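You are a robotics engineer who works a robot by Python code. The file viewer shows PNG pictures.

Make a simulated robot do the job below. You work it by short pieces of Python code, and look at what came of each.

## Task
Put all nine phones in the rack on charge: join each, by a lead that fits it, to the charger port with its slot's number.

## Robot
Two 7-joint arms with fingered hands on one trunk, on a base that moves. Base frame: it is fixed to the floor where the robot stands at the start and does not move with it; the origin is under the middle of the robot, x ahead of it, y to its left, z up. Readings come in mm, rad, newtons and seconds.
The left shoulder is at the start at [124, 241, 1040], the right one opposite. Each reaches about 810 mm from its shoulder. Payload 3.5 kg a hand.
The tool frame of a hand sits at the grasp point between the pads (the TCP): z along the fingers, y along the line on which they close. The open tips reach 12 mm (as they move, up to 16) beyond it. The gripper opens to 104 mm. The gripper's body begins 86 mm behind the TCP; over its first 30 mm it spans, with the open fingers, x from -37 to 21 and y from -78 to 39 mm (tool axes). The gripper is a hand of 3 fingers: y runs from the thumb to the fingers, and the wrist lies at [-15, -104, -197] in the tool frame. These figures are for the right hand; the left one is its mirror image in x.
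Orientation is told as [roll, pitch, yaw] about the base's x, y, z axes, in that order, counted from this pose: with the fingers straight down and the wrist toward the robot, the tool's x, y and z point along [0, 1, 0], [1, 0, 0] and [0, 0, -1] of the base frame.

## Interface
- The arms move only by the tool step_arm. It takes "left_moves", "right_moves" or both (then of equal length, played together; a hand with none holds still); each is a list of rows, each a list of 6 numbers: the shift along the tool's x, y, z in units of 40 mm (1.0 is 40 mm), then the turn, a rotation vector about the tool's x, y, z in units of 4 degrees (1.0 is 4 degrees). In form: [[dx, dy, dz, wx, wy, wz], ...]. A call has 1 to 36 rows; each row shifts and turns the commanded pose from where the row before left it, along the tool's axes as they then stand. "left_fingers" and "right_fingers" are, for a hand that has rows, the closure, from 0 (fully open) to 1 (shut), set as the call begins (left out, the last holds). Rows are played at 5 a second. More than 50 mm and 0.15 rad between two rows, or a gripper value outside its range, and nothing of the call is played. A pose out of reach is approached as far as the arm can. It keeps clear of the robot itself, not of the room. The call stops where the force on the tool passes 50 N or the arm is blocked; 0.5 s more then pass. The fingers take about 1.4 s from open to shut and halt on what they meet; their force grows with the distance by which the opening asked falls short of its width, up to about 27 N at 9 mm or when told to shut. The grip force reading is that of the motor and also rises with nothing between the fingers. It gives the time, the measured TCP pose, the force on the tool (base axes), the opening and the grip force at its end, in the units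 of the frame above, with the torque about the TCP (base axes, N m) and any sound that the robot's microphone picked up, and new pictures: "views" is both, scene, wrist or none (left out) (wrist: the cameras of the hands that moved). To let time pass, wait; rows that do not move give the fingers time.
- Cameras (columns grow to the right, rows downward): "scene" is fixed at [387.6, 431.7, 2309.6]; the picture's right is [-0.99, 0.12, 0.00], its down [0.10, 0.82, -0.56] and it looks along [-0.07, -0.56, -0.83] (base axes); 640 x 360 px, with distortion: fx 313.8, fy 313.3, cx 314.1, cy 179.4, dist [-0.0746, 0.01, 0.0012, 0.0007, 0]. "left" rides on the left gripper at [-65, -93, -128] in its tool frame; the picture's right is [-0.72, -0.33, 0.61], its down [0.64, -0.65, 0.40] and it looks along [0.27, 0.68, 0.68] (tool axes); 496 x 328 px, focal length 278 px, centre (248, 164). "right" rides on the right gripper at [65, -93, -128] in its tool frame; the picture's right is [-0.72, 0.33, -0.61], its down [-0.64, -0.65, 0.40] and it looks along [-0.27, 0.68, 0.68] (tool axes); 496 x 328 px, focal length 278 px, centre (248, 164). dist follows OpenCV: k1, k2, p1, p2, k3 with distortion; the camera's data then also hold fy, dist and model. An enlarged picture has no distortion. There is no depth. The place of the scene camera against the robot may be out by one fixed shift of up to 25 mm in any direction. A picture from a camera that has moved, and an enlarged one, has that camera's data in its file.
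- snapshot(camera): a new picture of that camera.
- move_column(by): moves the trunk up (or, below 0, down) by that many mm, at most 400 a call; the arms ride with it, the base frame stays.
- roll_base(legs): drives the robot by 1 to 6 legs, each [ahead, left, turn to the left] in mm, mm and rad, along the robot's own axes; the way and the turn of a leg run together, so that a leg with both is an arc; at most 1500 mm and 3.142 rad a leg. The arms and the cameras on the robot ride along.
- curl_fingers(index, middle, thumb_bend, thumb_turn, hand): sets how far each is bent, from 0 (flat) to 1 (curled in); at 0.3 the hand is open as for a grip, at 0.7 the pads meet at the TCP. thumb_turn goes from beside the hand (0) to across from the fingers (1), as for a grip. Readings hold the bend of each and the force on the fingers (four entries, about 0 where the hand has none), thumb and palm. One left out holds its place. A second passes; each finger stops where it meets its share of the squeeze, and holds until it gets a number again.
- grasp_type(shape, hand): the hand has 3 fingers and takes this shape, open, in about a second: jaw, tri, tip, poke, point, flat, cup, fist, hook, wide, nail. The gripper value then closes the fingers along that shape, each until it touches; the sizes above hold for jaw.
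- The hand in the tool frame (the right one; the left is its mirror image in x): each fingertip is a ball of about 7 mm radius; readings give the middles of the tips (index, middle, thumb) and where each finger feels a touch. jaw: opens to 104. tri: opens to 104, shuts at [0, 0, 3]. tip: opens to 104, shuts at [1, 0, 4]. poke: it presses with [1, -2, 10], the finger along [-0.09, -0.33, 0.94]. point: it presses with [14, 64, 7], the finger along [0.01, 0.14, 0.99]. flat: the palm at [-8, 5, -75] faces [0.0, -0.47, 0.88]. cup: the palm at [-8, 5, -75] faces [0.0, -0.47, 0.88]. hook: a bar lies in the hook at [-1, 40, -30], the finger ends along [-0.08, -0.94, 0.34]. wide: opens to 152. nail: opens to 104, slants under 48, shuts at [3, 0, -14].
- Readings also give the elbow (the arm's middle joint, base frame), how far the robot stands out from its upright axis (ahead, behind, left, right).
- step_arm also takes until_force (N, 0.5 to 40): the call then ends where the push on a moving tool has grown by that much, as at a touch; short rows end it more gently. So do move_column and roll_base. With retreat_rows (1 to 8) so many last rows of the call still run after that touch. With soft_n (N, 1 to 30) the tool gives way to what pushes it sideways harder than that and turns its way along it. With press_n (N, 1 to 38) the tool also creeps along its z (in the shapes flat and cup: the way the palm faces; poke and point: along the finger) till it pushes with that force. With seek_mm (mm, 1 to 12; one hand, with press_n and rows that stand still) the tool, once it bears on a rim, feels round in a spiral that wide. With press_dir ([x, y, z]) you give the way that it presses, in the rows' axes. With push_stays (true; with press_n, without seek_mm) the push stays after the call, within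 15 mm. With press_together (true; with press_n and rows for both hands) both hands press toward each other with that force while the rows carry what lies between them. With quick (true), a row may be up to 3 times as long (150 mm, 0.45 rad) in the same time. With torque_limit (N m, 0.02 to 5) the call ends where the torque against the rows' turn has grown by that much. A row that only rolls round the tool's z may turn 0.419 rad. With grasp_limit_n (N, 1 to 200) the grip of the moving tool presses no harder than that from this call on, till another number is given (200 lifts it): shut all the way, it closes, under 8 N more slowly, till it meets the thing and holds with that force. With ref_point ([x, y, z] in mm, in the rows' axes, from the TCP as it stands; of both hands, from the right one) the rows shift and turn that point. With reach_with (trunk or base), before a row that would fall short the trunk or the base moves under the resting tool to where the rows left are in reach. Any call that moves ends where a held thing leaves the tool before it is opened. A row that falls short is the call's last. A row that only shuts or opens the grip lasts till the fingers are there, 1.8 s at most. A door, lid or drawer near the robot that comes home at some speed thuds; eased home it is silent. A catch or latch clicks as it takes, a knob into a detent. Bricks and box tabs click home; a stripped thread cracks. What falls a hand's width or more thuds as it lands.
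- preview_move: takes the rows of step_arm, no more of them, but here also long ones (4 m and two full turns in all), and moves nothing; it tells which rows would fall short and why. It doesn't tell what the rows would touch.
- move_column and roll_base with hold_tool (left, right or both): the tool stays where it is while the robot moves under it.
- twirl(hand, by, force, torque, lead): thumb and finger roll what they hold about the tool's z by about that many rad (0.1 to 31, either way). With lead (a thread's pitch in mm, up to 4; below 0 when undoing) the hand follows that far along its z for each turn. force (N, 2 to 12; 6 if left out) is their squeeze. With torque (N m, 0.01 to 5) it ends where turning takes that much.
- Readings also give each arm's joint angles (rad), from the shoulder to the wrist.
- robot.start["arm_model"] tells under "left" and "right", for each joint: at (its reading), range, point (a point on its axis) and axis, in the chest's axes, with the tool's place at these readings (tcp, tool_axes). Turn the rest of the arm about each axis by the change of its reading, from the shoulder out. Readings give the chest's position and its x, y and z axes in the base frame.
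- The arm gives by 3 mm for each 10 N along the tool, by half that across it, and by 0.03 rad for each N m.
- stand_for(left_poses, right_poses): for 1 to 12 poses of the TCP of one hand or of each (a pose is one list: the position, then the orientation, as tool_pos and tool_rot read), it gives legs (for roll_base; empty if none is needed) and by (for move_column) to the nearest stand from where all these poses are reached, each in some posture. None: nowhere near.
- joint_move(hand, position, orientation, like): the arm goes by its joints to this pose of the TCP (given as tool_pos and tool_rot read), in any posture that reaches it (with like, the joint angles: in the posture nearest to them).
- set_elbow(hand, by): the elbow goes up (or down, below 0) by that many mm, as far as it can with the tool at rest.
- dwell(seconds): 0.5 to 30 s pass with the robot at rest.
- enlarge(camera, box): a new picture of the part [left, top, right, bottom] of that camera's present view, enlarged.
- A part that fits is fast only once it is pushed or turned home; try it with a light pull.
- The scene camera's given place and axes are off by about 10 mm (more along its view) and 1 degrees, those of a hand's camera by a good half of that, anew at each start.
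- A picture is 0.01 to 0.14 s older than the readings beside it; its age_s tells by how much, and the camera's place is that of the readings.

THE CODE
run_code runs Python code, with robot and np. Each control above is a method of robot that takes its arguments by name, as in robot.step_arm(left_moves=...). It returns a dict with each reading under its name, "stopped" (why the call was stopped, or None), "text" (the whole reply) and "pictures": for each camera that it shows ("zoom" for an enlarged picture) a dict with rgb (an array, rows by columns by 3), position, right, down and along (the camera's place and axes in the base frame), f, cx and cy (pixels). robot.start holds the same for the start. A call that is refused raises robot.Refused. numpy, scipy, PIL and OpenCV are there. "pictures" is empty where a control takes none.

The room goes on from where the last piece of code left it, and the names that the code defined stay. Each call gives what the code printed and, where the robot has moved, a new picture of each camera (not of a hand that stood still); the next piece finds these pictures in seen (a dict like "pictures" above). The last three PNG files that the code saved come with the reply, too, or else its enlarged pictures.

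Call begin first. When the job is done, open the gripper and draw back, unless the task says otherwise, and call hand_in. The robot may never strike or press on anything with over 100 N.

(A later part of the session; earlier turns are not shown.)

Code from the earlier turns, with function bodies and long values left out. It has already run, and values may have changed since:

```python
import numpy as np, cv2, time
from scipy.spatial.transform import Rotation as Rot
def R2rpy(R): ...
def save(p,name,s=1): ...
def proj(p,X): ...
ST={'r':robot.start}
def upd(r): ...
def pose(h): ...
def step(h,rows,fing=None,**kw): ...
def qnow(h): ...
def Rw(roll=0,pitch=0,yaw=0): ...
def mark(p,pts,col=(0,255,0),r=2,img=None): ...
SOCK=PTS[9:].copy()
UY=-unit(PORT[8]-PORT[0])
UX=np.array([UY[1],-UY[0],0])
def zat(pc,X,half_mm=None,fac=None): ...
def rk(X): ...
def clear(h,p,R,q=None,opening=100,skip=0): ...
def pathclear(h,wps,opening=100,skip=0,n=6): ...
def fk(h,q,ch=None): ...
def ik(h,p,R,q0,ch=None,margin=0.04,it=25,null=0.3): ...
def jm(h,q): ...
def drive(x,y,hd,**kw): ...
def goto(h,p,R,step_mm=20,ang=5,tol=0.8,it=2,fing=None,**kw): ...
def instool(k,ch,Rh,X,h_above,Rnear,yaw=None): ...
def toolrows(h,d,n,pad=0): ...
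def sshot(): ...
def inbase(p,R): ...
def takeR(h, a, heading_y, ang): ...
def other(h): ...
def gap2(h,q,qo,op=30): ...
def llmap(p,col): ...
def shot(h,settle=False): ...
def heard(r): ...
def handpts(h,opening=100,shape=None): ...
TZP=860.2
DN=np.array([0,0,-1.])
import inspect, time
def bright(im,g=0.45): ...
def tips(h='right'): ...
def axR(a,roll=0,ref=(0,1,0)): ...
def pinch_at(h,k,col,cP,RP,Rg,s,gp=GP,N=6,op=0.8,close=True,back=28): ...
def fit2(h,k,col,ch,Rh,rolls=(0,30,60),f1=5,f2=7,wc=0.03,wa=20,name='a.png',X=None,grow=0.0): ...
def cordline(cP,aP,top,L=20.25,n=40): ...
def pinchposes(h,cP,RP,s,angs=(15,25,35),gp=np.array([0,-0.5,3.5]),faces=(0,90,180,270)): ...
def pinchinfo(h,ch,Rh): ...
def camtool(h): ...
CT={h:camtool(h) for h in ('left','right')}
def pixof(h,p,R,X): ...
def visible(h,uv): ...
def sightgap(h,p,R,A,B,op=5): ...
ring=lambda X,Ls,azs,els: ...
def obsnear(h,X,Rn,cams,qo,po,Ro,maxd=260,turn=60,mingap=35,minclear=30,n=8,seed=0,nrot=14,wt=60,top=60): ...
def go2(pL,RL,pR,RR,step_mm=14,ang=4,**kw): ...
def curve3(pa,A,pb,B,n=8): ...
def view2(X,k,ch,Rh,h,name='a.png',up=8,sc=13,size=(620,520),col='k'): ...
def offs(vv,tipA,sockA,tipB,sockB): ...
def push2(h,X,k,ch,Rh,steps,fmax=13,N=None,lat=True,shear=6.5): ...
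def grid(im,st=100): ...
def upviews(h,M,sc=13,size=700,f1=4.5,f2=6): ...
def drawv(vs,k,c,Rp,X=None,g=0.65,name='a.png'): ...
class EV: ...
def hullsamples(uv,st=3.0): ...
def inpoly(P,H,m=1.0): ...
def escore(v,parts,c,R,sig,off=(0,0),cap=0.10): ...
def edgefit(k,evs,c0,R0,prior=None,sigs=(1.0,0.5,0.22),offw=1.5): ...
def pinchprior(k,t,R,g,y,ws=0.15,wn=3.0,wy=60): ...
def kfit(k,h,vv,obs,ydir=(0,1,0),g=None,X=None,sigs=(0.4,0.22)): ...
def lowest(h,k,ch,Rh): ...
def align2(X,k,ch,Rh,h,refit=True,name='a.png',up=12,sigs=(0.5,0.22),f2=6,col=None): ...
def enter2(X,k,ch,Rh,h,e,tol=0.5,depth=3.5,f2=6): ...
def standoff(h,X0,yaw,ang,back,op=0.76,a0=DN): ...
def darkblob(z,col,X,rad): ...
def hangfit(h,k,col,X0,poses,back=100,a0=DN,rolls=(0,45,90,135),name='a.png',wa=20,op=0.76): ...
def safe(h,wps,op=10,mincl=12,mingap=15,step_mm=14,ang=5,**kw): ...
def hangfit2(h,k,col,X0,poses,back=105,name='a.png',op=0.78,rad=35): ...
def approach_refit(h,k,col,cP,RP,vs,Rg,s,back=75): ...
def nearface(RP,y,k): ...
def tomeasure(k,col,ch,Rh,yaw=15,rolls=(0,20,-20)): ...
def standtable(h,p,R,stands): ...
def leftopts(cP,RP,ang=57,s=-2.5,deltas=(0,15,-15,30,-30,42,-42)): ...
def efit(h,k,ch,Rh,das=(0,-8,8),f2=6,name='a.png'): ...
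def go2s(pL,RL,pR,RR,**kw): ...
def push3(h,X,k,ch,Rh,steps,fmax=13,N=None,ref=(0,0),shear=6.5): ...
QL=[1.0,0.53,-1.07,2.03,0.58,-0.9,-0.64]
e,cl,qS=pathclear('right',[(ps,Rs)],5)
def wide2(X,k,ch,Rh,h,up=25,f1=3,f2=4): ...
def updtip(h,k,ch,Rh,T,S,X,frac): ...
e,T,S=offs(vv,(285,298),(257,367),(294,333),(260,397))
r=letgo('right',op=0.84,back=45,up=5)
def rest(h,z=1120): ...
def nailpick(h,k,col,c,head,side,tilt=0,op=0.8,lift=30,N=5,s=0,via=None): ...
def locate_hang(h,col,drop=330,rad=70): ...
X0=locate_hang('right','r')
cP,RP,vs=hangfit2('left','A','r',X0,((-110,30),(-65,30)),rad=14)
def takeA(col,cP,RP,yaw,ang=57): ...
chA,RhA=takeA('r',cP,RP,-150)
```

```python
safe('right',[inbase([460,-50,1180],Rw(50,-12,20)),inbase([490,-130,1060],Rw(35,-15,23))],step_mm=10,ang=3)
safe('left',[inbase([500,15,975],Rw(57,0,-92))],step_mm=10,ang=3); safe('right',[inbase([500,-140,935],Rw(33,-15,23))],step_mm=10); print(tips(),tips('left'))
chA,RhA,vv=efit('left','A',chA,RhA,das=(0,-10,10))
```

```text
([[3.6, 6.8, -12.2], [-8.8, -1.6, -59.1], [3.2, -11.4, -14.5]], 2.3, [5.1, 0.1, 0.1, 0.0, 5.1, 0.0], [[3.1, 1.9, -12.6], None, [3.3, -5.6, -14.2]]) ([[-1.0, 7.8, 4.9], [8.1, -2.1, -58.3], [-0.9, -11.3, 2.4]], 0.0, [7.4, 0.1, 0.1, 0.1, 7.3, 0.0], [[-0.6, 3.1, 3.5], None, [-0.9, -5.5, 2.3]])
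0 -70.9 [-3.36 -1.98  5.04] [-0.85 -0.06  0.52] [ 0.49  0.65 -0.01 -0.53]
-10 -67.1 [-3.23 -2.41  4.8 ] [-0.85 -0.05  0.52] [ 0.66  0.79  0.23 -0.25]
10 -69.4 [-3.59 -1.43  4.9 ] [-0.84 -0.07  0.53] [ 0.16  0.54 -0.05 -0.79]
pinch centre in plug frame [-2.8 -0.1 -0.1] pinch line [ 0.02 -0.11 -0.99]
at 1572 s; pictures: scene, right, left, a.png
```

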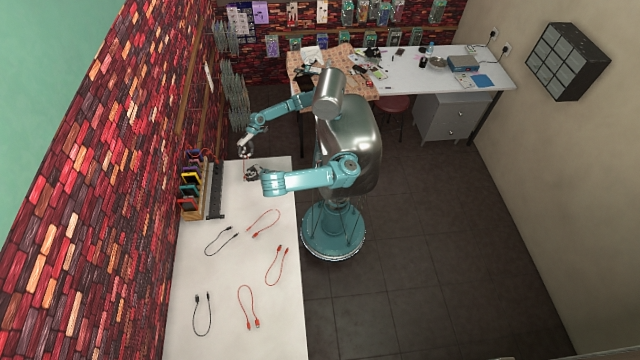

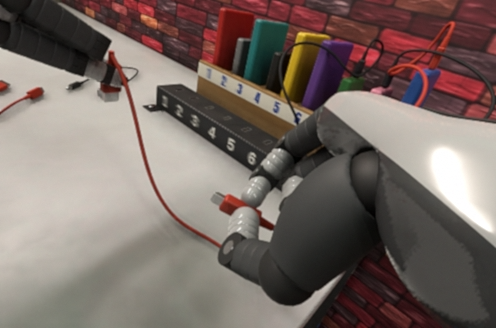

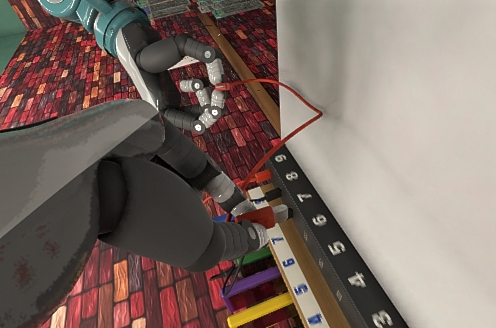

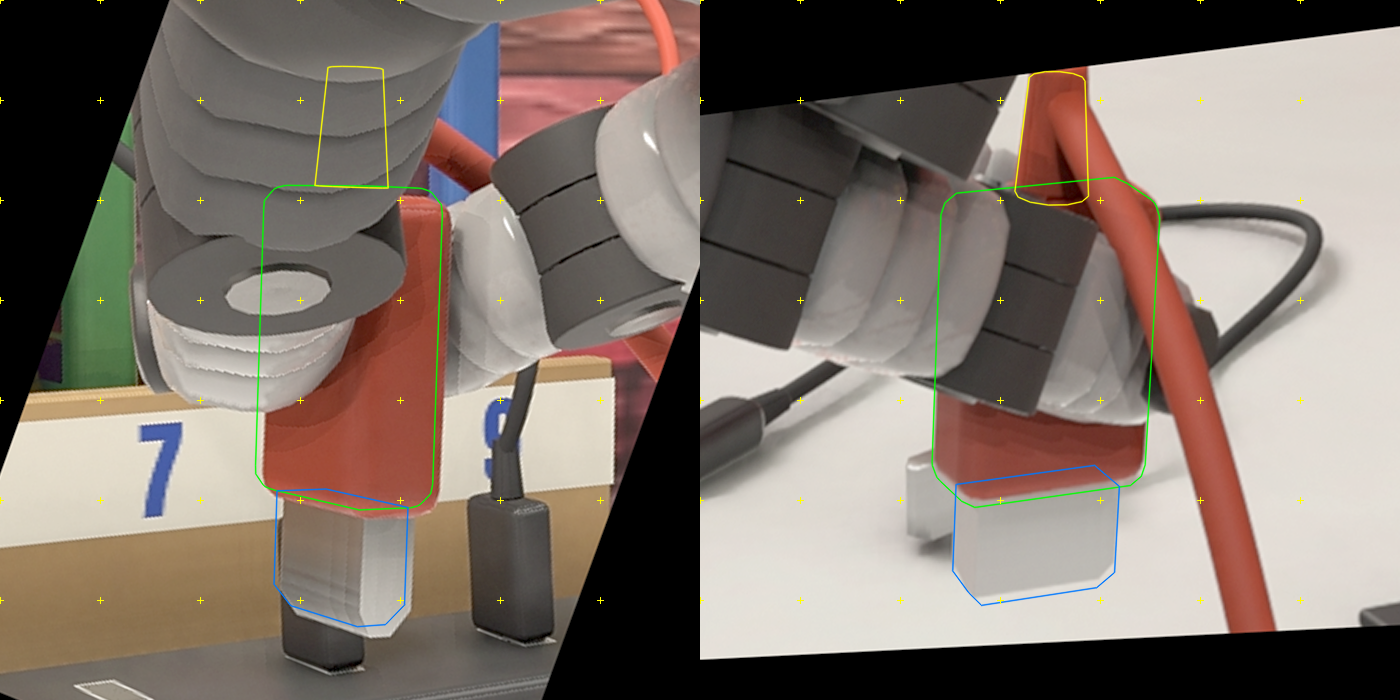

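```python
gN=np.array([3.2,-2.0,-13.6]); a=np.array([np.sin(np.radians(60)),0,np.cos(np.radians(60))]); chC=gN+a*3.5; RhC=axR(a,90,[0,1,0])
safe('left',[inbase([520,40,1020],Rw(57,0,-92))],step_mm=10)
safe('right',[inbase([500,-130,990],Rw(-15,-10,55)),inbase([510,-110,950],Rw(-58,0,75))],step_mm=10,ang=3); print(tips(),tips('left'))
chC,RhC,im=fit2('right','C','r',chC,RhC,rolls=(0,),wc=0.05,wa=20,f2=7); pinchinfo('right',chC,RhC)
```

```text
([[3.6, 6.8, -12.2], [-8.8, -1.6, -59.1], [3.2, -11.4, -14.5]], 2.3, [5.0, 0.0, 0.0, 0.1, 4.9, 0.0], [[3.5, 1.9, -14.4], None, [3.7, -5.2, -13.7]]) ([[-1.0, 7.8, 4.9], [8.1, -2.1, -58.3], [-0.9, -11.3, 2.4]], 0.0, [7.3, 0.1, 0.0, 0.0, 7.3, 0.0], [[-0.8, 2.8, 4.0], None, [-1.6, -5.0, 2.5]])
-263.2 in hand [  5.38  -3.34 -10.41] axis [ 0.96 -0.02  0.3 ] thick [-0.01 -1.   -0.04] [-0.14 -0.1  -0.05  0.23]
pinch centre in plug frame [-2.8 -2.3 -0.9] pinch line [ 0.04  0.08 -1.  ]
at 1581 s; pictures: scene, right, left, a.png
```

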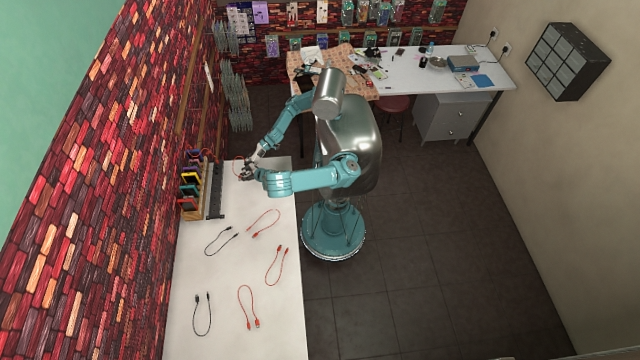

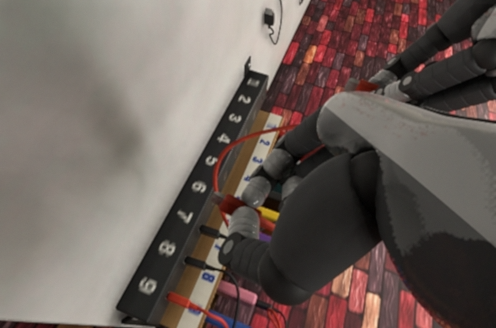

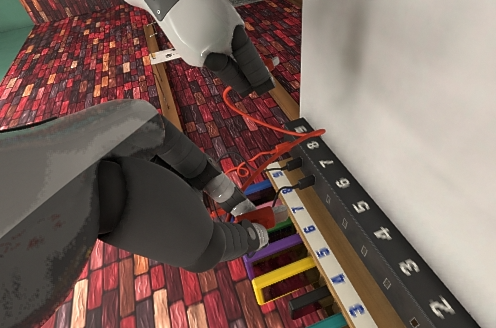

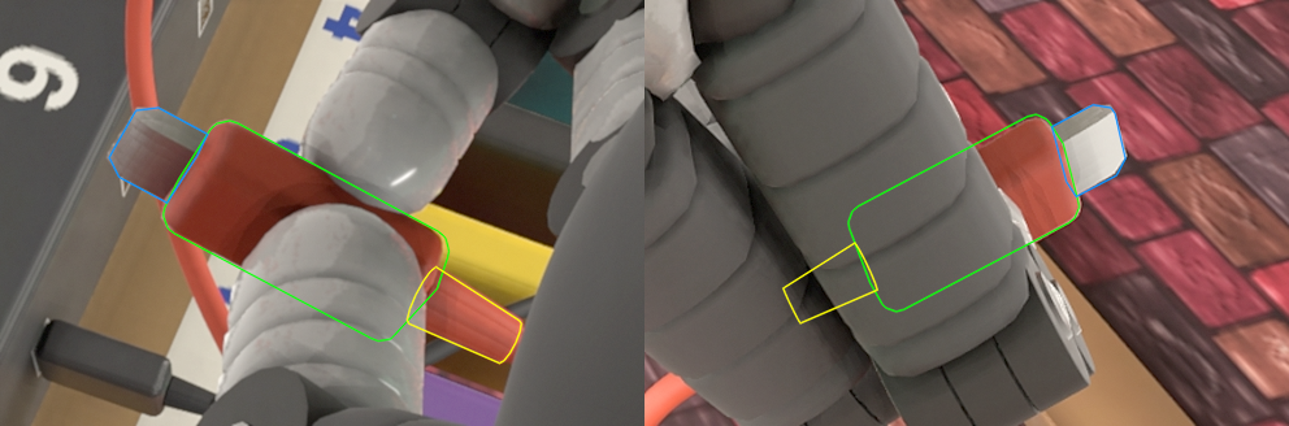

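```python
_handpts0=handpts
def handpts(h,opening=100,shape=None):
    shape=shape or ST['r'].get(h+'_shape','tip')
    if shape!='nail': return _handpts0(h,opening,shape)
    s=1 if h=='right' else -1; o=min(opening,50)/2+6; k=o-10
    P=[(3*s,o,-13.5,8),(3*s,-o,-15,8.5),(2*s,o+18,-21,9),(2*s,-o-20,-20,10),(0,45+0.5*k,-39,10),(0,-38-0.5*k,-50,14),(-s*15,31,-29,10),(-s*12,8,-32,9),(0,36+0.8*k,-30,9),(0,-35-0.8*k,-35,11),(0,40,-58,10),(-s*15,33,-50,10),(0,-42,-67,20)]
    return np.vstack([np.array(P,float),_handpts0(h,opening,'tip')[13:]])
X=SOCK[5].copy(); pS,RS=instool('C',chC,RhC,X,3,pose('right')[1]); print(np.degrees(R2rpy(RS)),[round(clear('right',pS+[0,0,dz],RS,None,op),1) for dz,op in ((-13,5),(-9,16))],(rk(pS+RS@CT['right']['o'])-rk(X)).round())
print(standtable('right',pS,RS,[(-550,0,340),(-480,0,340),(-400,0,340),(-550,0.25,340),(-480,0.25,340),(-400,0.25,340),(-480,0.25,280),(-480,0,280)]))
```

```text
[-72.84  -1.    90.88] [np.float64(3.5), np.float64(7.9)] [-130.  -95.    1.]
[(0.47, 0.25), (0.6, 0.31), (0.57, 0.69), (1.05, -0.09), (1.12, -0.29), (1.12, 0.24), (1.15, -0.47), (0.8, 0.15)]
at 1581 s; pictures: none, as the robot has not moved
```

```python
go2s(*inbase([510,30,1130],Rw(57,0,-92)),*inbase([510,-120,1070],Rw(-68,0,76)),step_mm=12)
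drive(102,-500,0.25); r=upd(robot.move_column(by=-60,hold_tool='both')); COL=280; print(r['stopped'],tips(),tips('left'),pose('right')[0],pose('left')[0],qnow('right'))
e,cl,qS=pathclear('right',[(pS+[-130,0,40],RS),(pS+[0,0,35],RS),(pS,RS)],5); print(e,cl,qS)
oo=obsnear('left',X,pose('left')[1],ring(X,(260,300),(40,50,60),(10,15,20)),qS,pS,RS,turn=60,mingap=35,maxd=210,top=200,n=6)
```

```text
Traceback (most recent call last):
  File "code256", line 2, in <module>
    go2s(*inbase([510,30,1130],Rw(57,0,-92)),*inbase([510,-120,1070],Rw(-68,0,76)),step_mm=12)
    ~~~~^^^^^^^^^^^^^^^^^^^^^^^^^^^^^^^^^^^^^^^^^^^^^^^^^^^^^^^^^^^^^^^^^^^^^^^^^^^^^^^^^^^^^^
  File "code231", line 5, in go2s
    if e>4 or cl<10: raise RuntimeError(f'{h}: err {e:.1f} clear {cl:.0f}')
                     ^^^^^^^^^^^^^^^^^^^^^^^^^^^^^^^^^^^^^^^^^^^^^^^^^^^^^^
RuntimeError: left: err 16.6 clear 168
at 1581 s; pictures: none, as the robot has not moved
```

```python
print(qnow('left'),jm('left',qnow('left')),qnow('right'))
am=robot.start['arm_model']['left']; print([np.round(j['range'],2).tolist() for j in am['joints']] if 'joints' in am else am.keys())
print(pathclear('left',[inbase([510,30,1130],Rw(57,0,-92))],10))
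```

```text
[ 2.11  0.36 -2.52  2.09  2.84  0.71 -1.95] 0.019340000000000135 [ 0.65  0.69 -1.05  2.11 -0.01 -0.9  -0.28]
dict_keys(['at', 'range', 'point', 'axis', 'slides', 'tcp', 'tool_axes'])
(np.float64(16.570453064938874), np.float64(168.30935533082902), array([ 2.46,  0.38, -2.53,  2.17,  2.82,  0.49, -1.73]))
at 1581 s; pictures: none, as the robot has not moved
```

```python
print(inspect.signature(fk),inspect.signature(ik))
q0=np.array(qnow('left')); t,R=pose('left'); out=fk('left',q0); print(type(out),len(out),[np.shape(o) for o in out])
```

```text
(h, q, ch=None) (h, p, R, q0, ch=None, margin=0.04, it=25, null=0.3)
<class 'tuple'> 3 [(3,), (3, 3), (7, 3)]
at 1581 s; pictures: none, as the robot has not moved
```

```python
res=ik('left',t,R,np.array(QL),it=60); print(res)
def swing(h,qa,qb,n=20):
    P=[fk(h,qa+(qb-qa)*f) for f in np.linspace(0,1,n)]; d=np.array([p[0]-P[0][0] for p in P]); ang=max(np.degrees(Rot.from_matrix(p[1]@P[0][1].T).magnitude()) for p in P)
    i=np.linalg.norm(d,axis=1).argmax(); return d[i].round(),round(ang),round(min(gap2(h,qa+(qb-qa)*f,qnow(other(h))) for f in np.linspace(0,1,10))),round(max(np.linalg.norm(p[0]-pose(other(h))[0]) for p in P)),round(min(clear(h,p[0],p[1],None,10) for p in P))
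qb=np.array(res[0] if np.shape(res[0])==(7,) else res[-1]); print(qb,swing('left',q0,qb))
for yaw in (-92,-80,-70,-60):
    for roll in (57,45):
        e,cl,q=pathclear('left',[(t,Rw(roll,0,yaw))],10); qf=q+[0,0,0,0,-np.pi,-2*q[5],np.pi]; print(yaw,roll,round(e,1),q,swing('left',q,qf))
```

```text
(array([ 0.89,  0.63, -1.05,  2.1 ,  0.47, -0.86, -0.6 ]), np.float64(0.00287641615358561))
[ 0.89  0.63 -1.05  2.1   0.47 -0.86 -0.6 ] (array([-182., -166.,   32.]), 50, -35, 205, 146)
-92 57 0.6 [ 2.1   0.38 -2.5   2.09  2.82  0.68 -1.96] (array([-131.,  -15.,  -64.]), 39, 5, 197, 67)
-92 45 4.9 [ 2.19  0.36 -2.53  2.    2.82  0.39 -1.75] (array([-75.,  -1., -38.]), 22, 27, 180, 102)
-80 57 162.0 [ 2.07  0.38 -2.53  2.19  2.82  0.8  -1.91] (array([-160.,  -15.,  -63.]), 46, 9, 241, 44)
-80 45 32.1 [ 2.15  0.37 -2.53  2.03  2.82  0.55 -1.68] (array([-107.,   -6.,  -52.]), 31, 15, 192, 80)
-70 57 166.0 [ 2.31 -0.02 -2.53  2.18  2.82  1.14 -1.38] (array([-180.,   60., -144.]), 65, -20, 236, 72)
-70 45 54.9 [ 2.1   0.38 -2.53  2.07  2.82  0.71 -1.64] (array([-138.,  -14.,  -64.]), 40, 6, 209, 58)
-60 57 191.4 [ 2.    0.4  -2.53  2.21  2.82  0.98 -1.83] (array([-194.,  -30.,  -70.]), 56, 11, 271, 22)
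-60 45 77.5 [ 2.04  0.39 -2.53  2.1   2.82  0.88 -1.61] (array([-171.,  -25.,  -75.]), 50, 5, 232, 35)
at 1581 s; pictures: none, as the robot has not moved
```

```python
best=[]
for yaw in (-92,-98,-104,-110):
    for roll in (45,38,32):
        p=t+[0,30,10]; e,cl,q=pathclear('left',[(p,Rw(roll,0,yaw))],10)
        if e<1.5: qf=q+[0,0,0,0,-np.pi,-2*q[5],np.pi]; print(yaw,roll,round(e,1),q,swing('left',q,qf))
```

```text
-98 45 0.1 [ 2.21  0.51 -2.52  2.    2.62  0.22 -1.71] (array([-40.,   3., -25.]), 12, 74, 203, 130)
-98 38 0.8 [ 2.22  0.49 -2.49  1.93  2.56  0.04 -1.55] (array([-8.,  2., -6.]), 3, 90, 197, 153)
-104 45 0.0 [ 2.12  0.61 -2.41  1.95  2.47  0.05 -1.72] (array([-9.,  2., -7.]), 3, 90, 196, 152)
-104 38 0.1 [ 2.12  0.59 -2.35  1.87  2.43 -0.12 -1.58] (array([20., -6., 17.]), 7, 93, 203, 159)
-104 32 0.1 [ 2.08  0.59 -2.29  1.8   2.42 -0.28 -1.5 ] (array([ 46., -16.,  38.]), 16, 90, 215, 159)
-110 45 0.0 [ 1.99  0.7  -2.23  1.89  2.38 -0.14 -1.78] (array([24., -4., 20.]), 8, 94, 206, 159)
-110 38 0.0 [ 2.    0.66 -2.2   1.81  2.39 -0.29 -1.68] (array([ 49., -11.,  41.]), 17, 92, 219, 158)
-110 32 0.1 [ 1.99  0.63 -2.15  1.74  2.41 -0.43 -1.62] (array([ 72., -17.,  59.]), 25, 91, 233, 143)
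at 1581 s; pictures: none, as the robot has not moved
```

```python
safe('left',[(t+[0,30,10],Rw(34,0,-110))],step_mm=10,ang=2.5); print(qnow('left'))
r=upd(robot.set_elbow(hand='left',by=-170)); print(r['stopped'],qnow('left'),r['left_elbow'],tips('left'))
print(pathclear('left',[inbase([510,30,1130],Rw(57,0,-92))],10))
```

```text
[ 2.02  0.62 -2.21  1.76  2.48 -0.37 -1.69]
None [ 1.23  0.68 -1.11  1.76  1.56 -1.   -1.23] [388.3, -131.7, 1147.9] ([[-0.9, 5.4, 3.8], [8.1, -2.1, -58.3], [0.1, -11.2, 3.2]], 0.0, [6.9, 0.1, 0.0, 0.0, 6.9, 0.0], [[-1.1, 2.9, 4.6], None, [-1.3, -5.2, 2.5]])
(np.float64(0.007641460384607822), np.float64(175.16045305767852), array([ 1.27,  0.63, -1.1 ,  2.2 ,  0.7 , -1.06, -0.44]))
at 1586 s; pictures: scene, left
```

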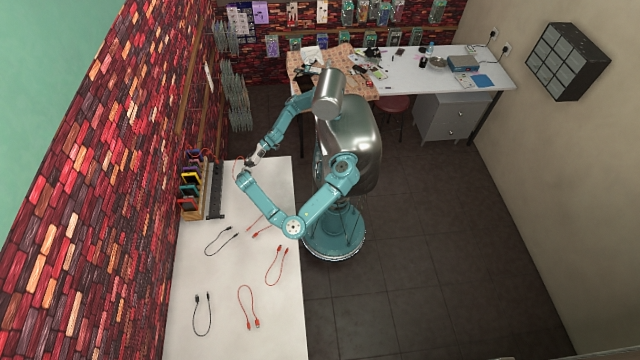

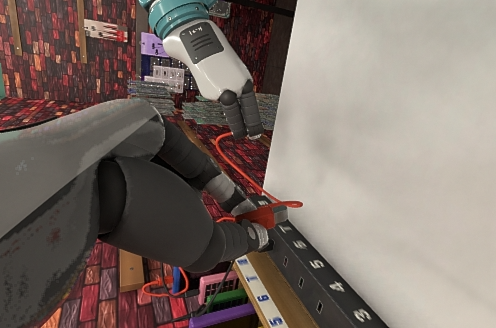

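```python
go2s(*inbase([510,50,1160],Rw(57,0,-92)),*inbase([510,-120,1080],Rw(-68,0,76)),step_mm=12)
drive(102,-500,0.25); r=upd(robot.move_column(by=-60,hold_tool='both')); COL=280; print(r['stopped'],tips(),tips('left'),pose('right')[0],pose('left')[0],qnow('right'),qnow('left'))
e,cl,qS=pathclear('right',[(pS+[-130,0,40],RS),(pS+[0,0,35],RS),(pS,RS)],5); print(e,cl,qS)
oo=obsnear('left',X,pose('left')[1],ring(X,(260,300),(40,50,60),(10,15,20)),qS,pS,RS,turn=60,mingap=35,maxd=240,top=200,n=6)
```

```text
base [104.3, -498.5, 0.244] None
None ([[3.6, 6.8, -12.2], [-8.8, -1.6, -59.1], [3.2, -11.4, -14.5]], 2.3, [4.9, 0.0, 0.0, 0.0, 4.9, 0.0], [[4.3, 2.0, -14.7], None, [2.8, -5.2, -14.2]]) ([[-0.9, 5.4, 3.8], [8.1, -2.1, -58.3], [0.1, -11.2, 3.2]], 0.0, [7.0, 0.1, 0.1, 0.0, 7.0, 0.0], [[-1.0, 2.9, 4.0], None, [-1.5, -4.9, 3.5]]) [ 624.4 -490.7 1080.5] [ 582.5 -327.4 1159.8] [ 1.02  0.74 -0.9   2.46  0.3  -1.29 -0.39] [ 1.49  0.65 -0.95  2.23  0.97 -1.21 -0.46]
0.014382601050916953 16.539160027065464 [ 1.29  0.81 -1.12  1.37  1.14 -0.3  -1.25]
0 score 2.27 [ 821. -449. 1104.] [ 60.  -3. -74.] cam [-234.  188.   80.] turn 5 sep 75 gap 60 56 cl 75 jm 0.32 pix [280.  90.] d 174
1 score 2.27 [ 821. -448. 1119.] [ 58.   1. -74.] cam [-234.  188.  109.] turn 4 sep 75 gap 66 61 cl 88 jm 0.27 pix [280.  90.] d 182
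2 score 2.25 [ 848. -438. 1100.] [ 58.  -4. -83.] cam [-198.  226.   80.] turn 7 sep 85 gap 72 66 cl 69 jm 0.23 pix [280.  90.] d 174
3 score 2.21 [ 848. -438. 1087.] [ 61.  -8. -84.] cam [-198.  226.   53.] turn 10 sep 85 gap 69 61 cl 55 jm 0.29 pix [280.  90.] d 169
4 score 2.19 [ 821. -448. 1090.] [ 63.  -7. -74.] cam [-234.  188.   53.] turn 10 sep 75 gap 57 53 cl 63 jm 0.36 pix [280.  90.] d 169
5 score 2.19 [ 810. -477. 1137.] [ 59.  -6. -84.] cam [-234.  188.  109.] turn 9 sep 75 gap 60 53 cl 108 jm 0.32 pix [330. 130.] d 176
366 {'turn': 492, 'clear': 43, 'gap': 139, 'sight': 2, 'reach': 3}
at 1592 s; pictures: scene, right, left
```

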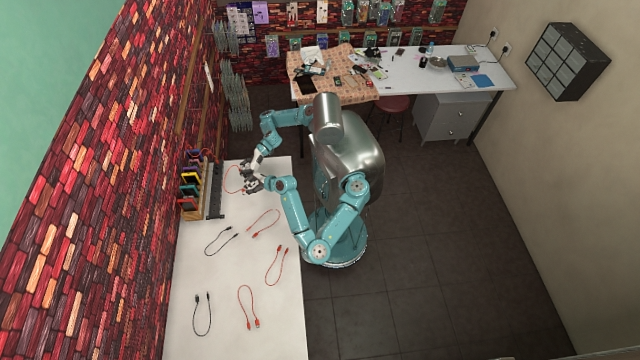

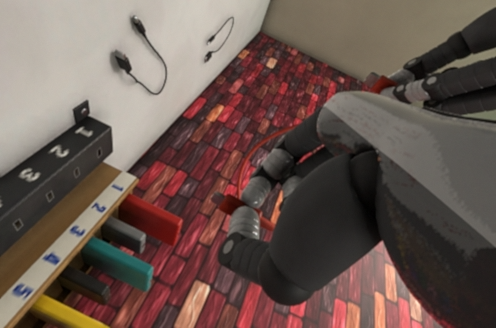

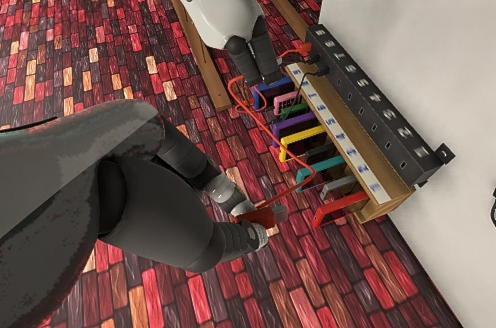

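```python
pO,RO=oo[0]; pO=pO+[-10,15,0]
go2s(pO+[-110,30,80],RO,pS+[-130,20,90],RS,step_mm=12); go2s(pO+[0,10,70],RO,pS+[0,0,75],RS,step_mm=10); go2s(pO,RO,pS+[0,0,22],RS,step_mm=7); r=goto('right',pS+[0,0,9],RS,5,it=1); print(tips(),tips('left'))
e,chC,RhC,vv=align2(X,'C',chC,RhC,'right',f2=7)
```

```text
([[3.6, 6.8, -12.2], [-8.8, -1.6, -59.1], [3.2, -11.4, -14.5]], 2.3, [4.8, 0.1, 0.1, 0.1, 4.8, 0.0], [[4.6, 1.7, -14.4], None, [2.7, -4.9, -14.2]]) ([[-0.9, 5.4, 3.8], [8.1, -2.1, -58.3], [0.1, -11.2, 3.2]], 0.0, [6.9, 0.0, 0.0, 0.0, 7.0, 0.1], [[-0.3, 2.8, 4.3], None, [-2.1, -5.1, 3.8]])
to socket [  0.31  -0.75 -11.78] readings [  0.7  -0.2 -11.2] lean [1.6 0.7] yaw 0.3 score -34 [([0.03, 0.36], 0.0), ([-0.33, -0.61], 0.91)] shift [-0.2  0.7  0.6]
at 1603 s; pictures: scene, right, left, a.png
```

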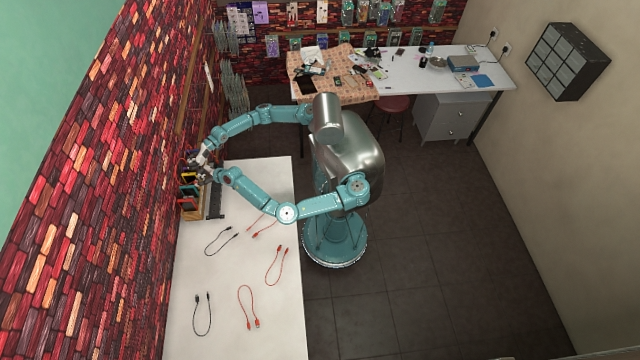

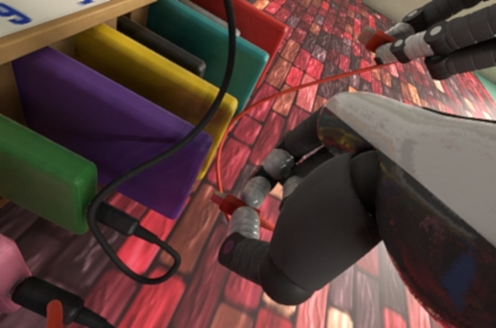

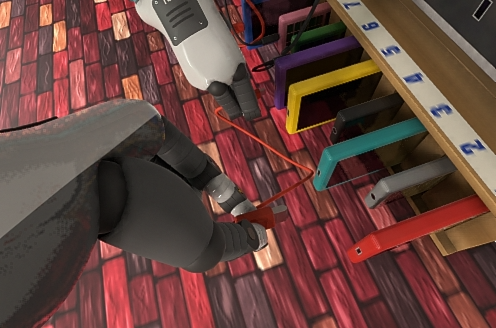

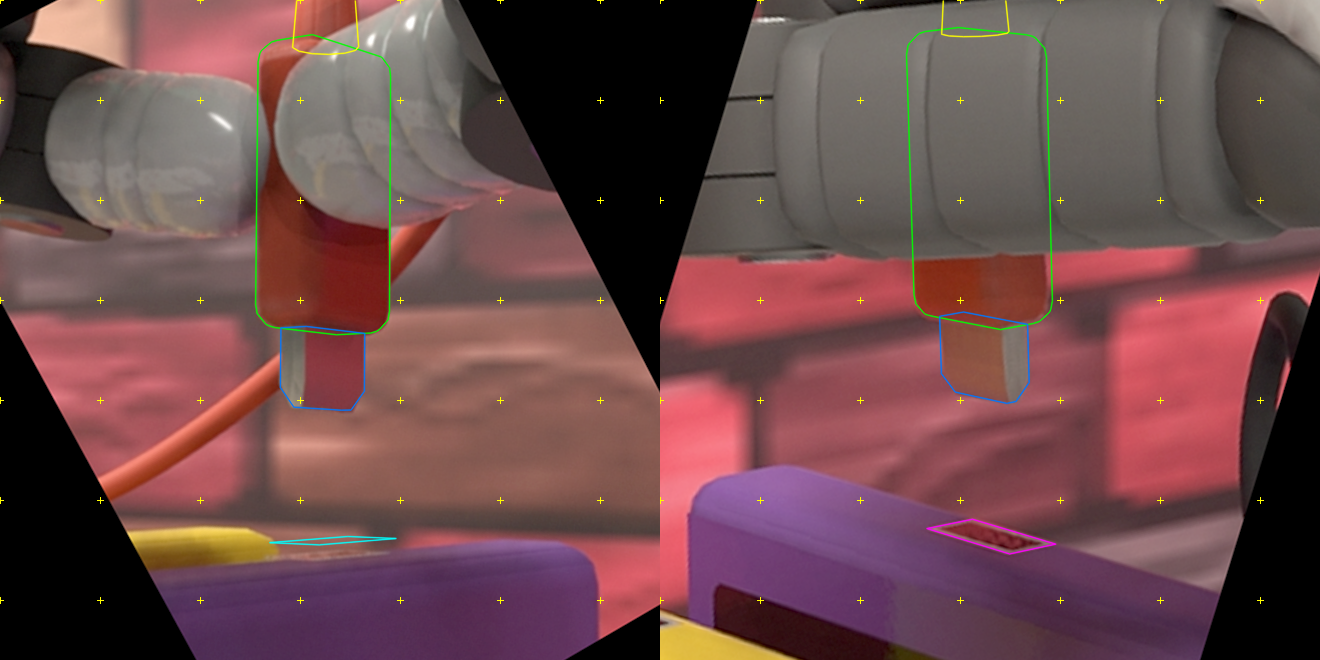

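```python
X=X+0.4*UY+0.3*UX
ok,chC,RhC=enter2(X,'C',chC,RhC,'right',e+0.4*UY+0.3*UX,depth=3.0,f2=7)
```

```text
to socket [-0.48 -0.43 -2.55] readings [ 0.2  0.  -2.2] lean [0.4 0.4] yaw 0.3 score -35 [([0.12, 0.35], 0.0), ([-0.21, -0.34], 0.82)] shift [-0.1  0.3  0.4]
tip [-0.2  0.2 -0.9] F [-0.6, 0.5, 2.4] ([[3.6, 6.8, -12.2], [-8.8, -1.6, -59.1], [3.2, -11.4, -14.5]], 2.4, [5.3, 0.1, 0.0, 0.0, 5.4, 0.0], [[3.1, 2.1, -13.6], None, [3.0, -4.6, -13.1]]) []
tip by readings [-0.35  0.16 -0.91] lean [0.4 0.4]
at 1606 s; pictures: scene, right, a.png, b.png
```

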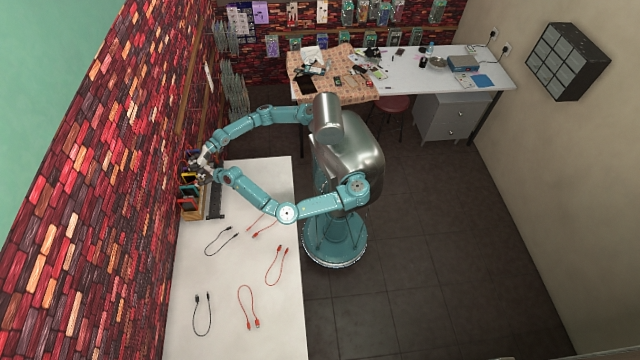

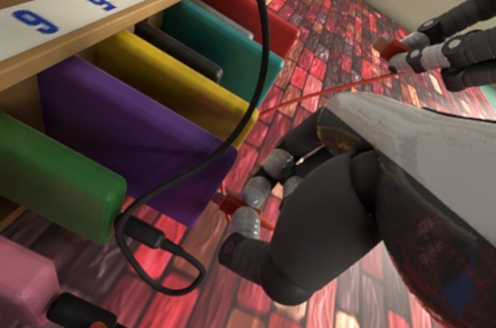

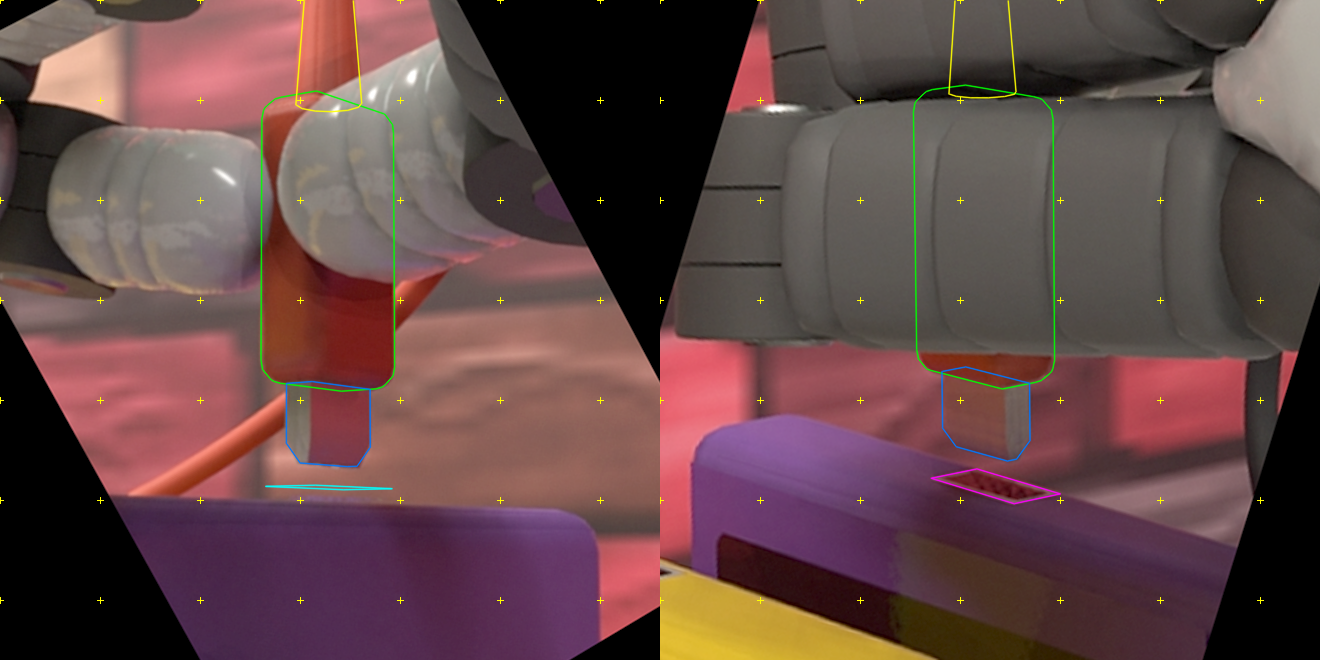

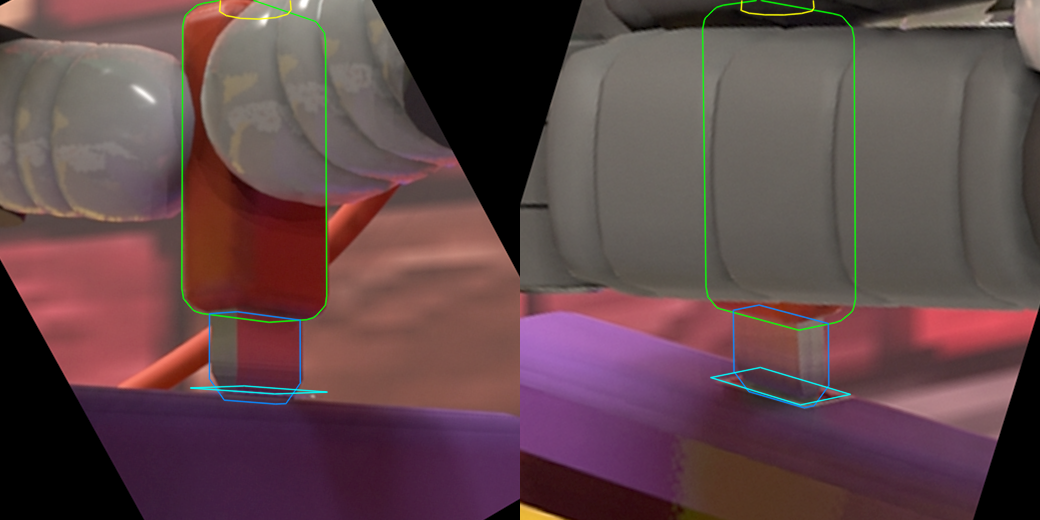

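```python
ok=push3('right',X,'C',chC,RhC,[2,2,2],fmax=5.5,N=8); vv,ims=view2(X,'C',chC,RhC,'right',up=10)
```

```text
tip [-0.9  0.6 -2.2] F [-0.6 -0.2  3.8] ff 6.2 0.0 6.6 [  5.1   7.  -12.2] [  1.4 -10.7 -16.5] None []
tip [-1.3  0.6 -2.7] F [-0.7  0.8  4.6] ff 6.3 0.0 6.9 [  5.1   7.  -12.2] [  1.4 -10.7 -16.5] None []
tip [-0.6  2.3 -4.2] F [-2.   0.3  5.9] ff 7.9 0.1 8.7 [  4.2   6.3 -12.8] [  1.4 -10.7 -16.5] None []
tip by readings [ 0.43  2.16 -4.44] lean [0.3 0.3]
at 1608 s; pictures: scene, right, a.png
```

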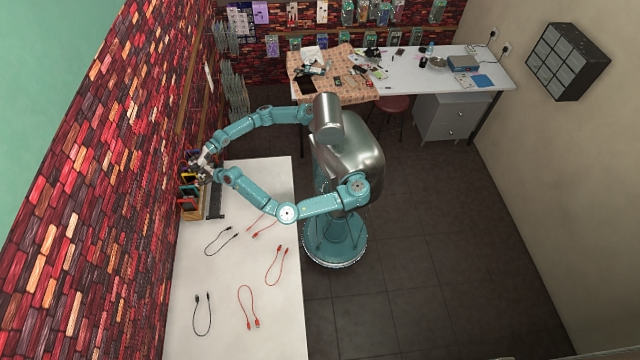

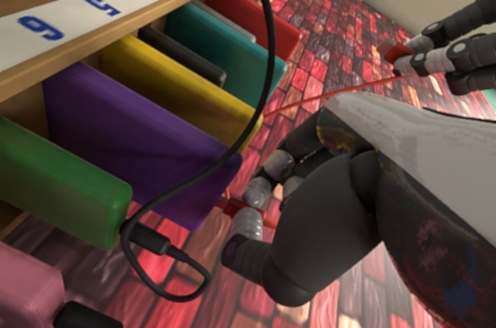

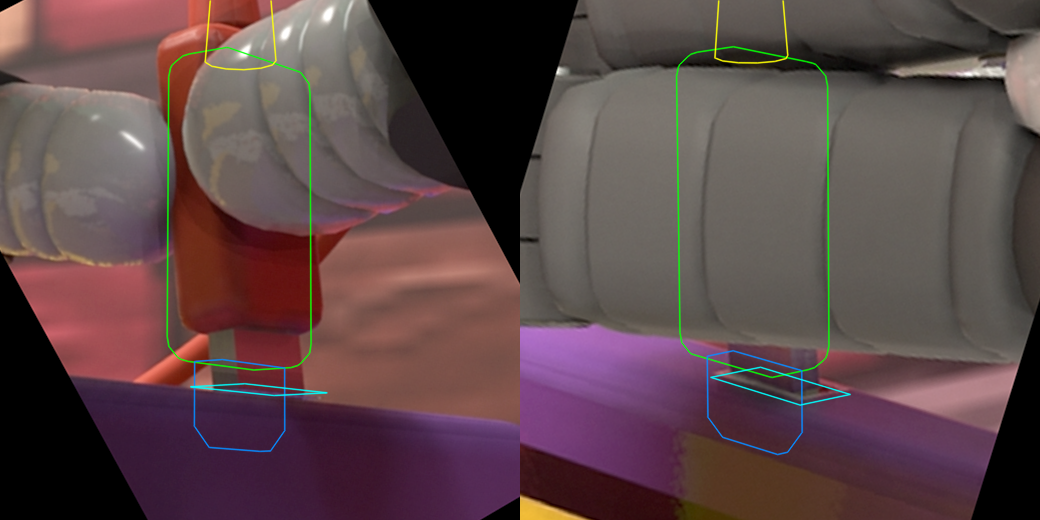

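```python
r=step('right',toolrows('right',-1.8*UY+0.8*UX,2,1)); print(r['right_wrist_force'],tips(),heard(r)); vv,ims=view2(X,'C',chC,RhC,'right',up=10)
```

```text
[-1.5, 0.8, 6.8] ([[4.2, 6.3, -12.8], [-8.8, -1.6, -59.1], [1.4, -10.7, -16.5]], 2.1, [7.9, 0.0, 0.0, 0.0, 8.4, 0.0], [[1.6, 2.5, -11.5], None, [1.2, -5.0, -12.2]]) []
tip by readings [-0.06 -0.57 -4.52] lean [0.3 0.2]
at 1609 s; pictures: scene, a.png
```

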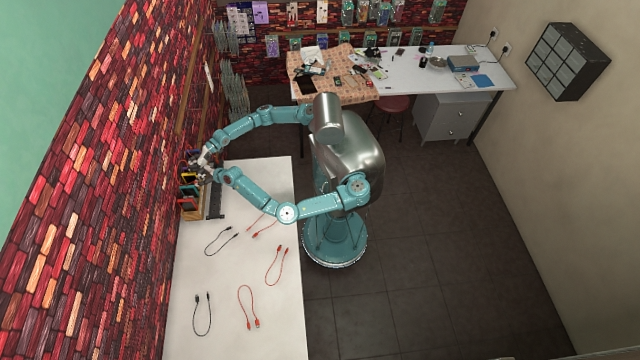

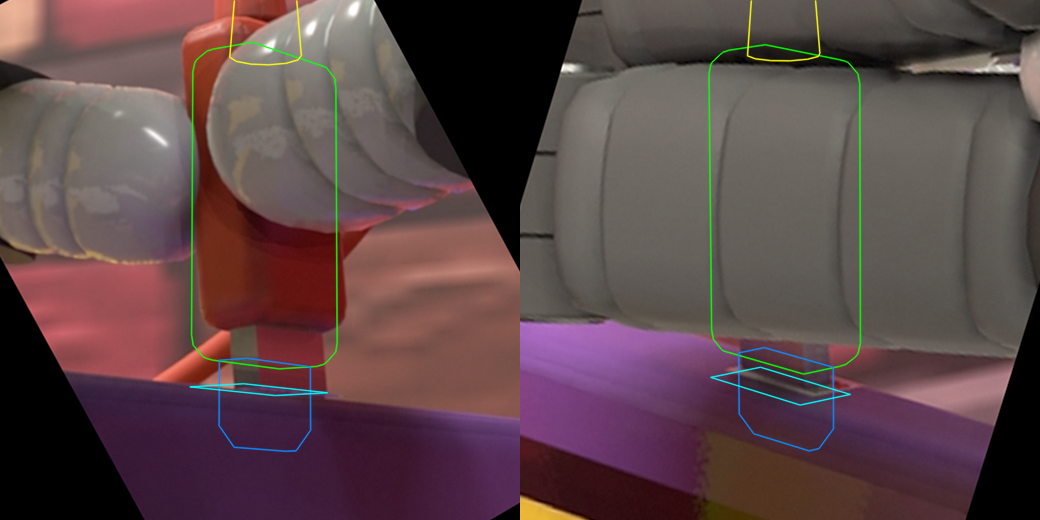

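```python
import inspect
r=robot.dwell(seconds=0.5); upd(r); print(r['text'][:2500])
vv,ims=view2(X,'C',chC,RhC,'right','a.png',up=10,sc=12,size=(620,620))
save(np.hstack([bright(v['rgb'],0.7) for v in vv]),'b.png')
```

```text
t: 1609.0
left_tool_pos: [809.8, -434.4, 1105.9]
left_tool_rot: [1.044, -0.047, -1.298]
left_wrist_force: [1.0, 0.3, -0.6]
left_mean force: [-0.15, 0.02, -0.24]
left_torque: [-0.05, -0.02, 0.02]
left_grip_width: 0.0
left_gripper_force: 5.7
left_shape: tip
left_bend: [0.68, 1.0, 0.68, 1.0]
left_finger forces: [7.0, 0.1, 0.1, 0.0, 7.0, 0.0]
left_fingertips: [[-0.9, 5.4, 3.8], [8.1, -2.1, -58.3], [0.1, -11.2, 3.2]]
left_touch: [[-0.5, 3.6, 3.9], -, [-0.8, -4.5, 2.8]]
left_joint angles: [1.522, -0.021, -1.121, 1.082, 0.766, -0.737, -0.773]
left_elbow: [408.4, -208.6, 1142.7]
right_tool_pos: [893.7, -588.6, 1039.7]
right_tool_rot: [-1.306, -0.029, 1.583]
right_wrist_force: [-1.6, 1.2, 6.3]
right_mean force: [-1.38, 0.21, 6.79]
right_torque: [-0.01, 0.12, 0.0]
right_grip_width: 2.1
right_gripper_force: 8.0
right_shape: nail
right_bend: [0.75, 1.0, 0.5, 1.0]
right_finger forces: [7.5, 0.1, 0.0, 0.1, 7.8, 0.0]
right_fingertips: [[4.2, 6.3, -12.8], [-8.8, -1.6, -59.1], [1.4, -10.7, -16.5]]
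right_touch: [[2.1, 2.3, -11.1], -, [1.0, -5.6, -12.2]]
right_joint angles: [1.173, 0.777, -0.958, 1.367, 1.114, -0.312, -1.342]
right_elbow: [478.1, -853.8, 1079.9]
trunk travel left (down, up): [-281.0, 473.0]
robot x, y, heading: [104.3, -498.5, 0.244]
stands out: [746.0, 240.0, 302.0, 509.0]
chest position: [152.3, -486.2, 1188.5]
chest axes: [[0.9601, 0.2414, -0.1411], [-0.2439, 0.9698, -0.0003], [0.1367, 0.0347, 0.99]]
tip by readings [ 0.04 -0.67 -4.58] lean [0.3 0.2]
at 1609 s; pictures: scene, a.png, b.png
```

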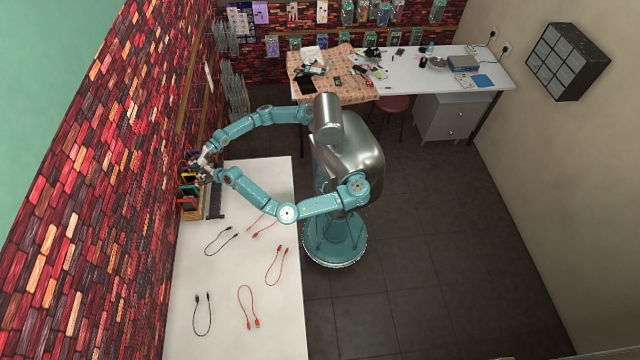

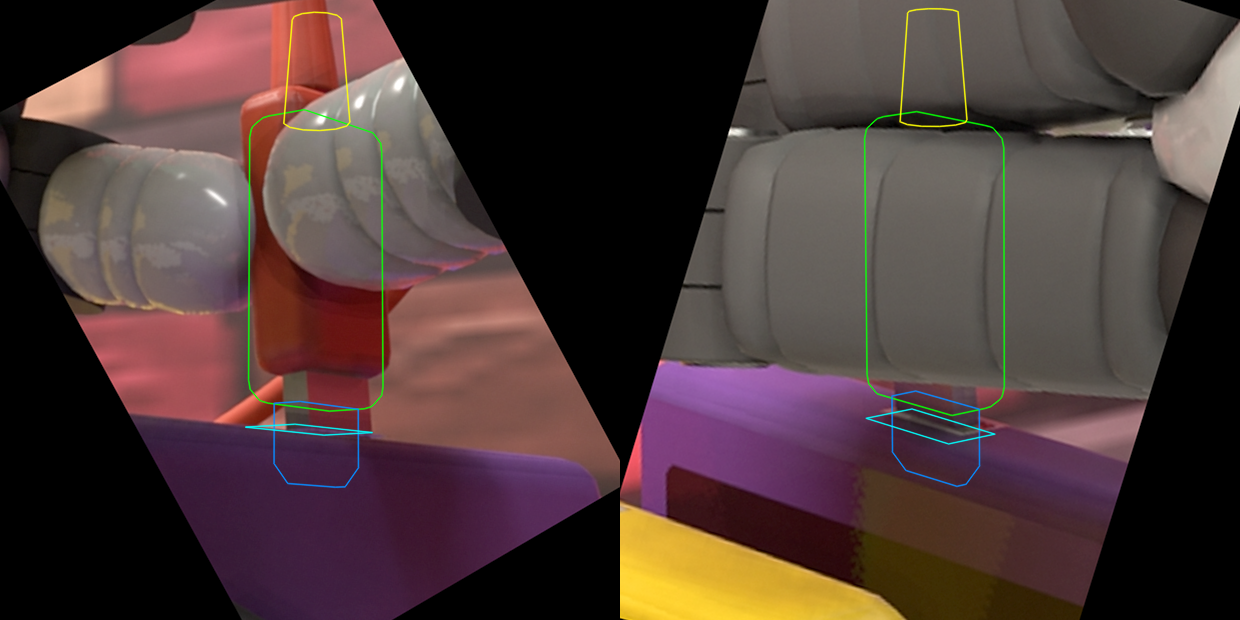

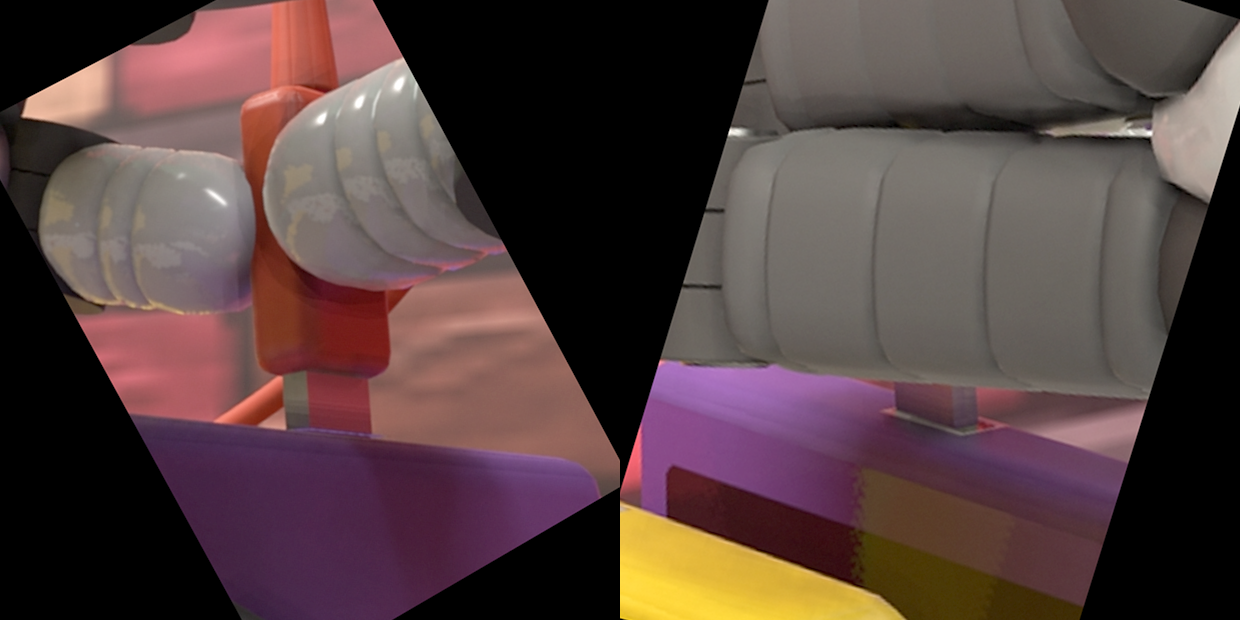

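```python
print([ (np.round(v['right']@UX,2),np.round(v['right']@UY,2)) for v in vv])
r=step('right',toolrows('right',np.array([0,0,1.3]),2,1)); print(r['right_wrist_force'])
r=step('right',toolrows('right',UX*1.6+UY*0.7,2,2)); print(r['right_wrist_force'],tips('right'))
vv,ims=view2(X,'C',chC,RhC,'right',None,up=10,sc=12,size=(620,620))
save(np.hstack([bright(v['rgb'],0.7) for v in vv]),'b.png')
```

```text
[(np.float64(0.59), np.float64(-0.81)), (np.float64(-0.64), np.float64(-0.77))]
[-1.2, 0.0, 5.3]
[-1.4, 0.6, 5.9] ([[4.2, 6.3, -12.8], [-8.8, -1.6, -59.1], [1.4, -10.7, -16.5]], 2.1, [7.4, 0.0, 0.0, 0.0, 7.7, 0.0], [[2.0, 2.1, -10.7], None, [0.5, -4.8, -11.4]])
tip by readings [ 2.77 -1.41 -4.53] lean [0.4 0.3]
at 1611 s; pictures: scene, b.png
```

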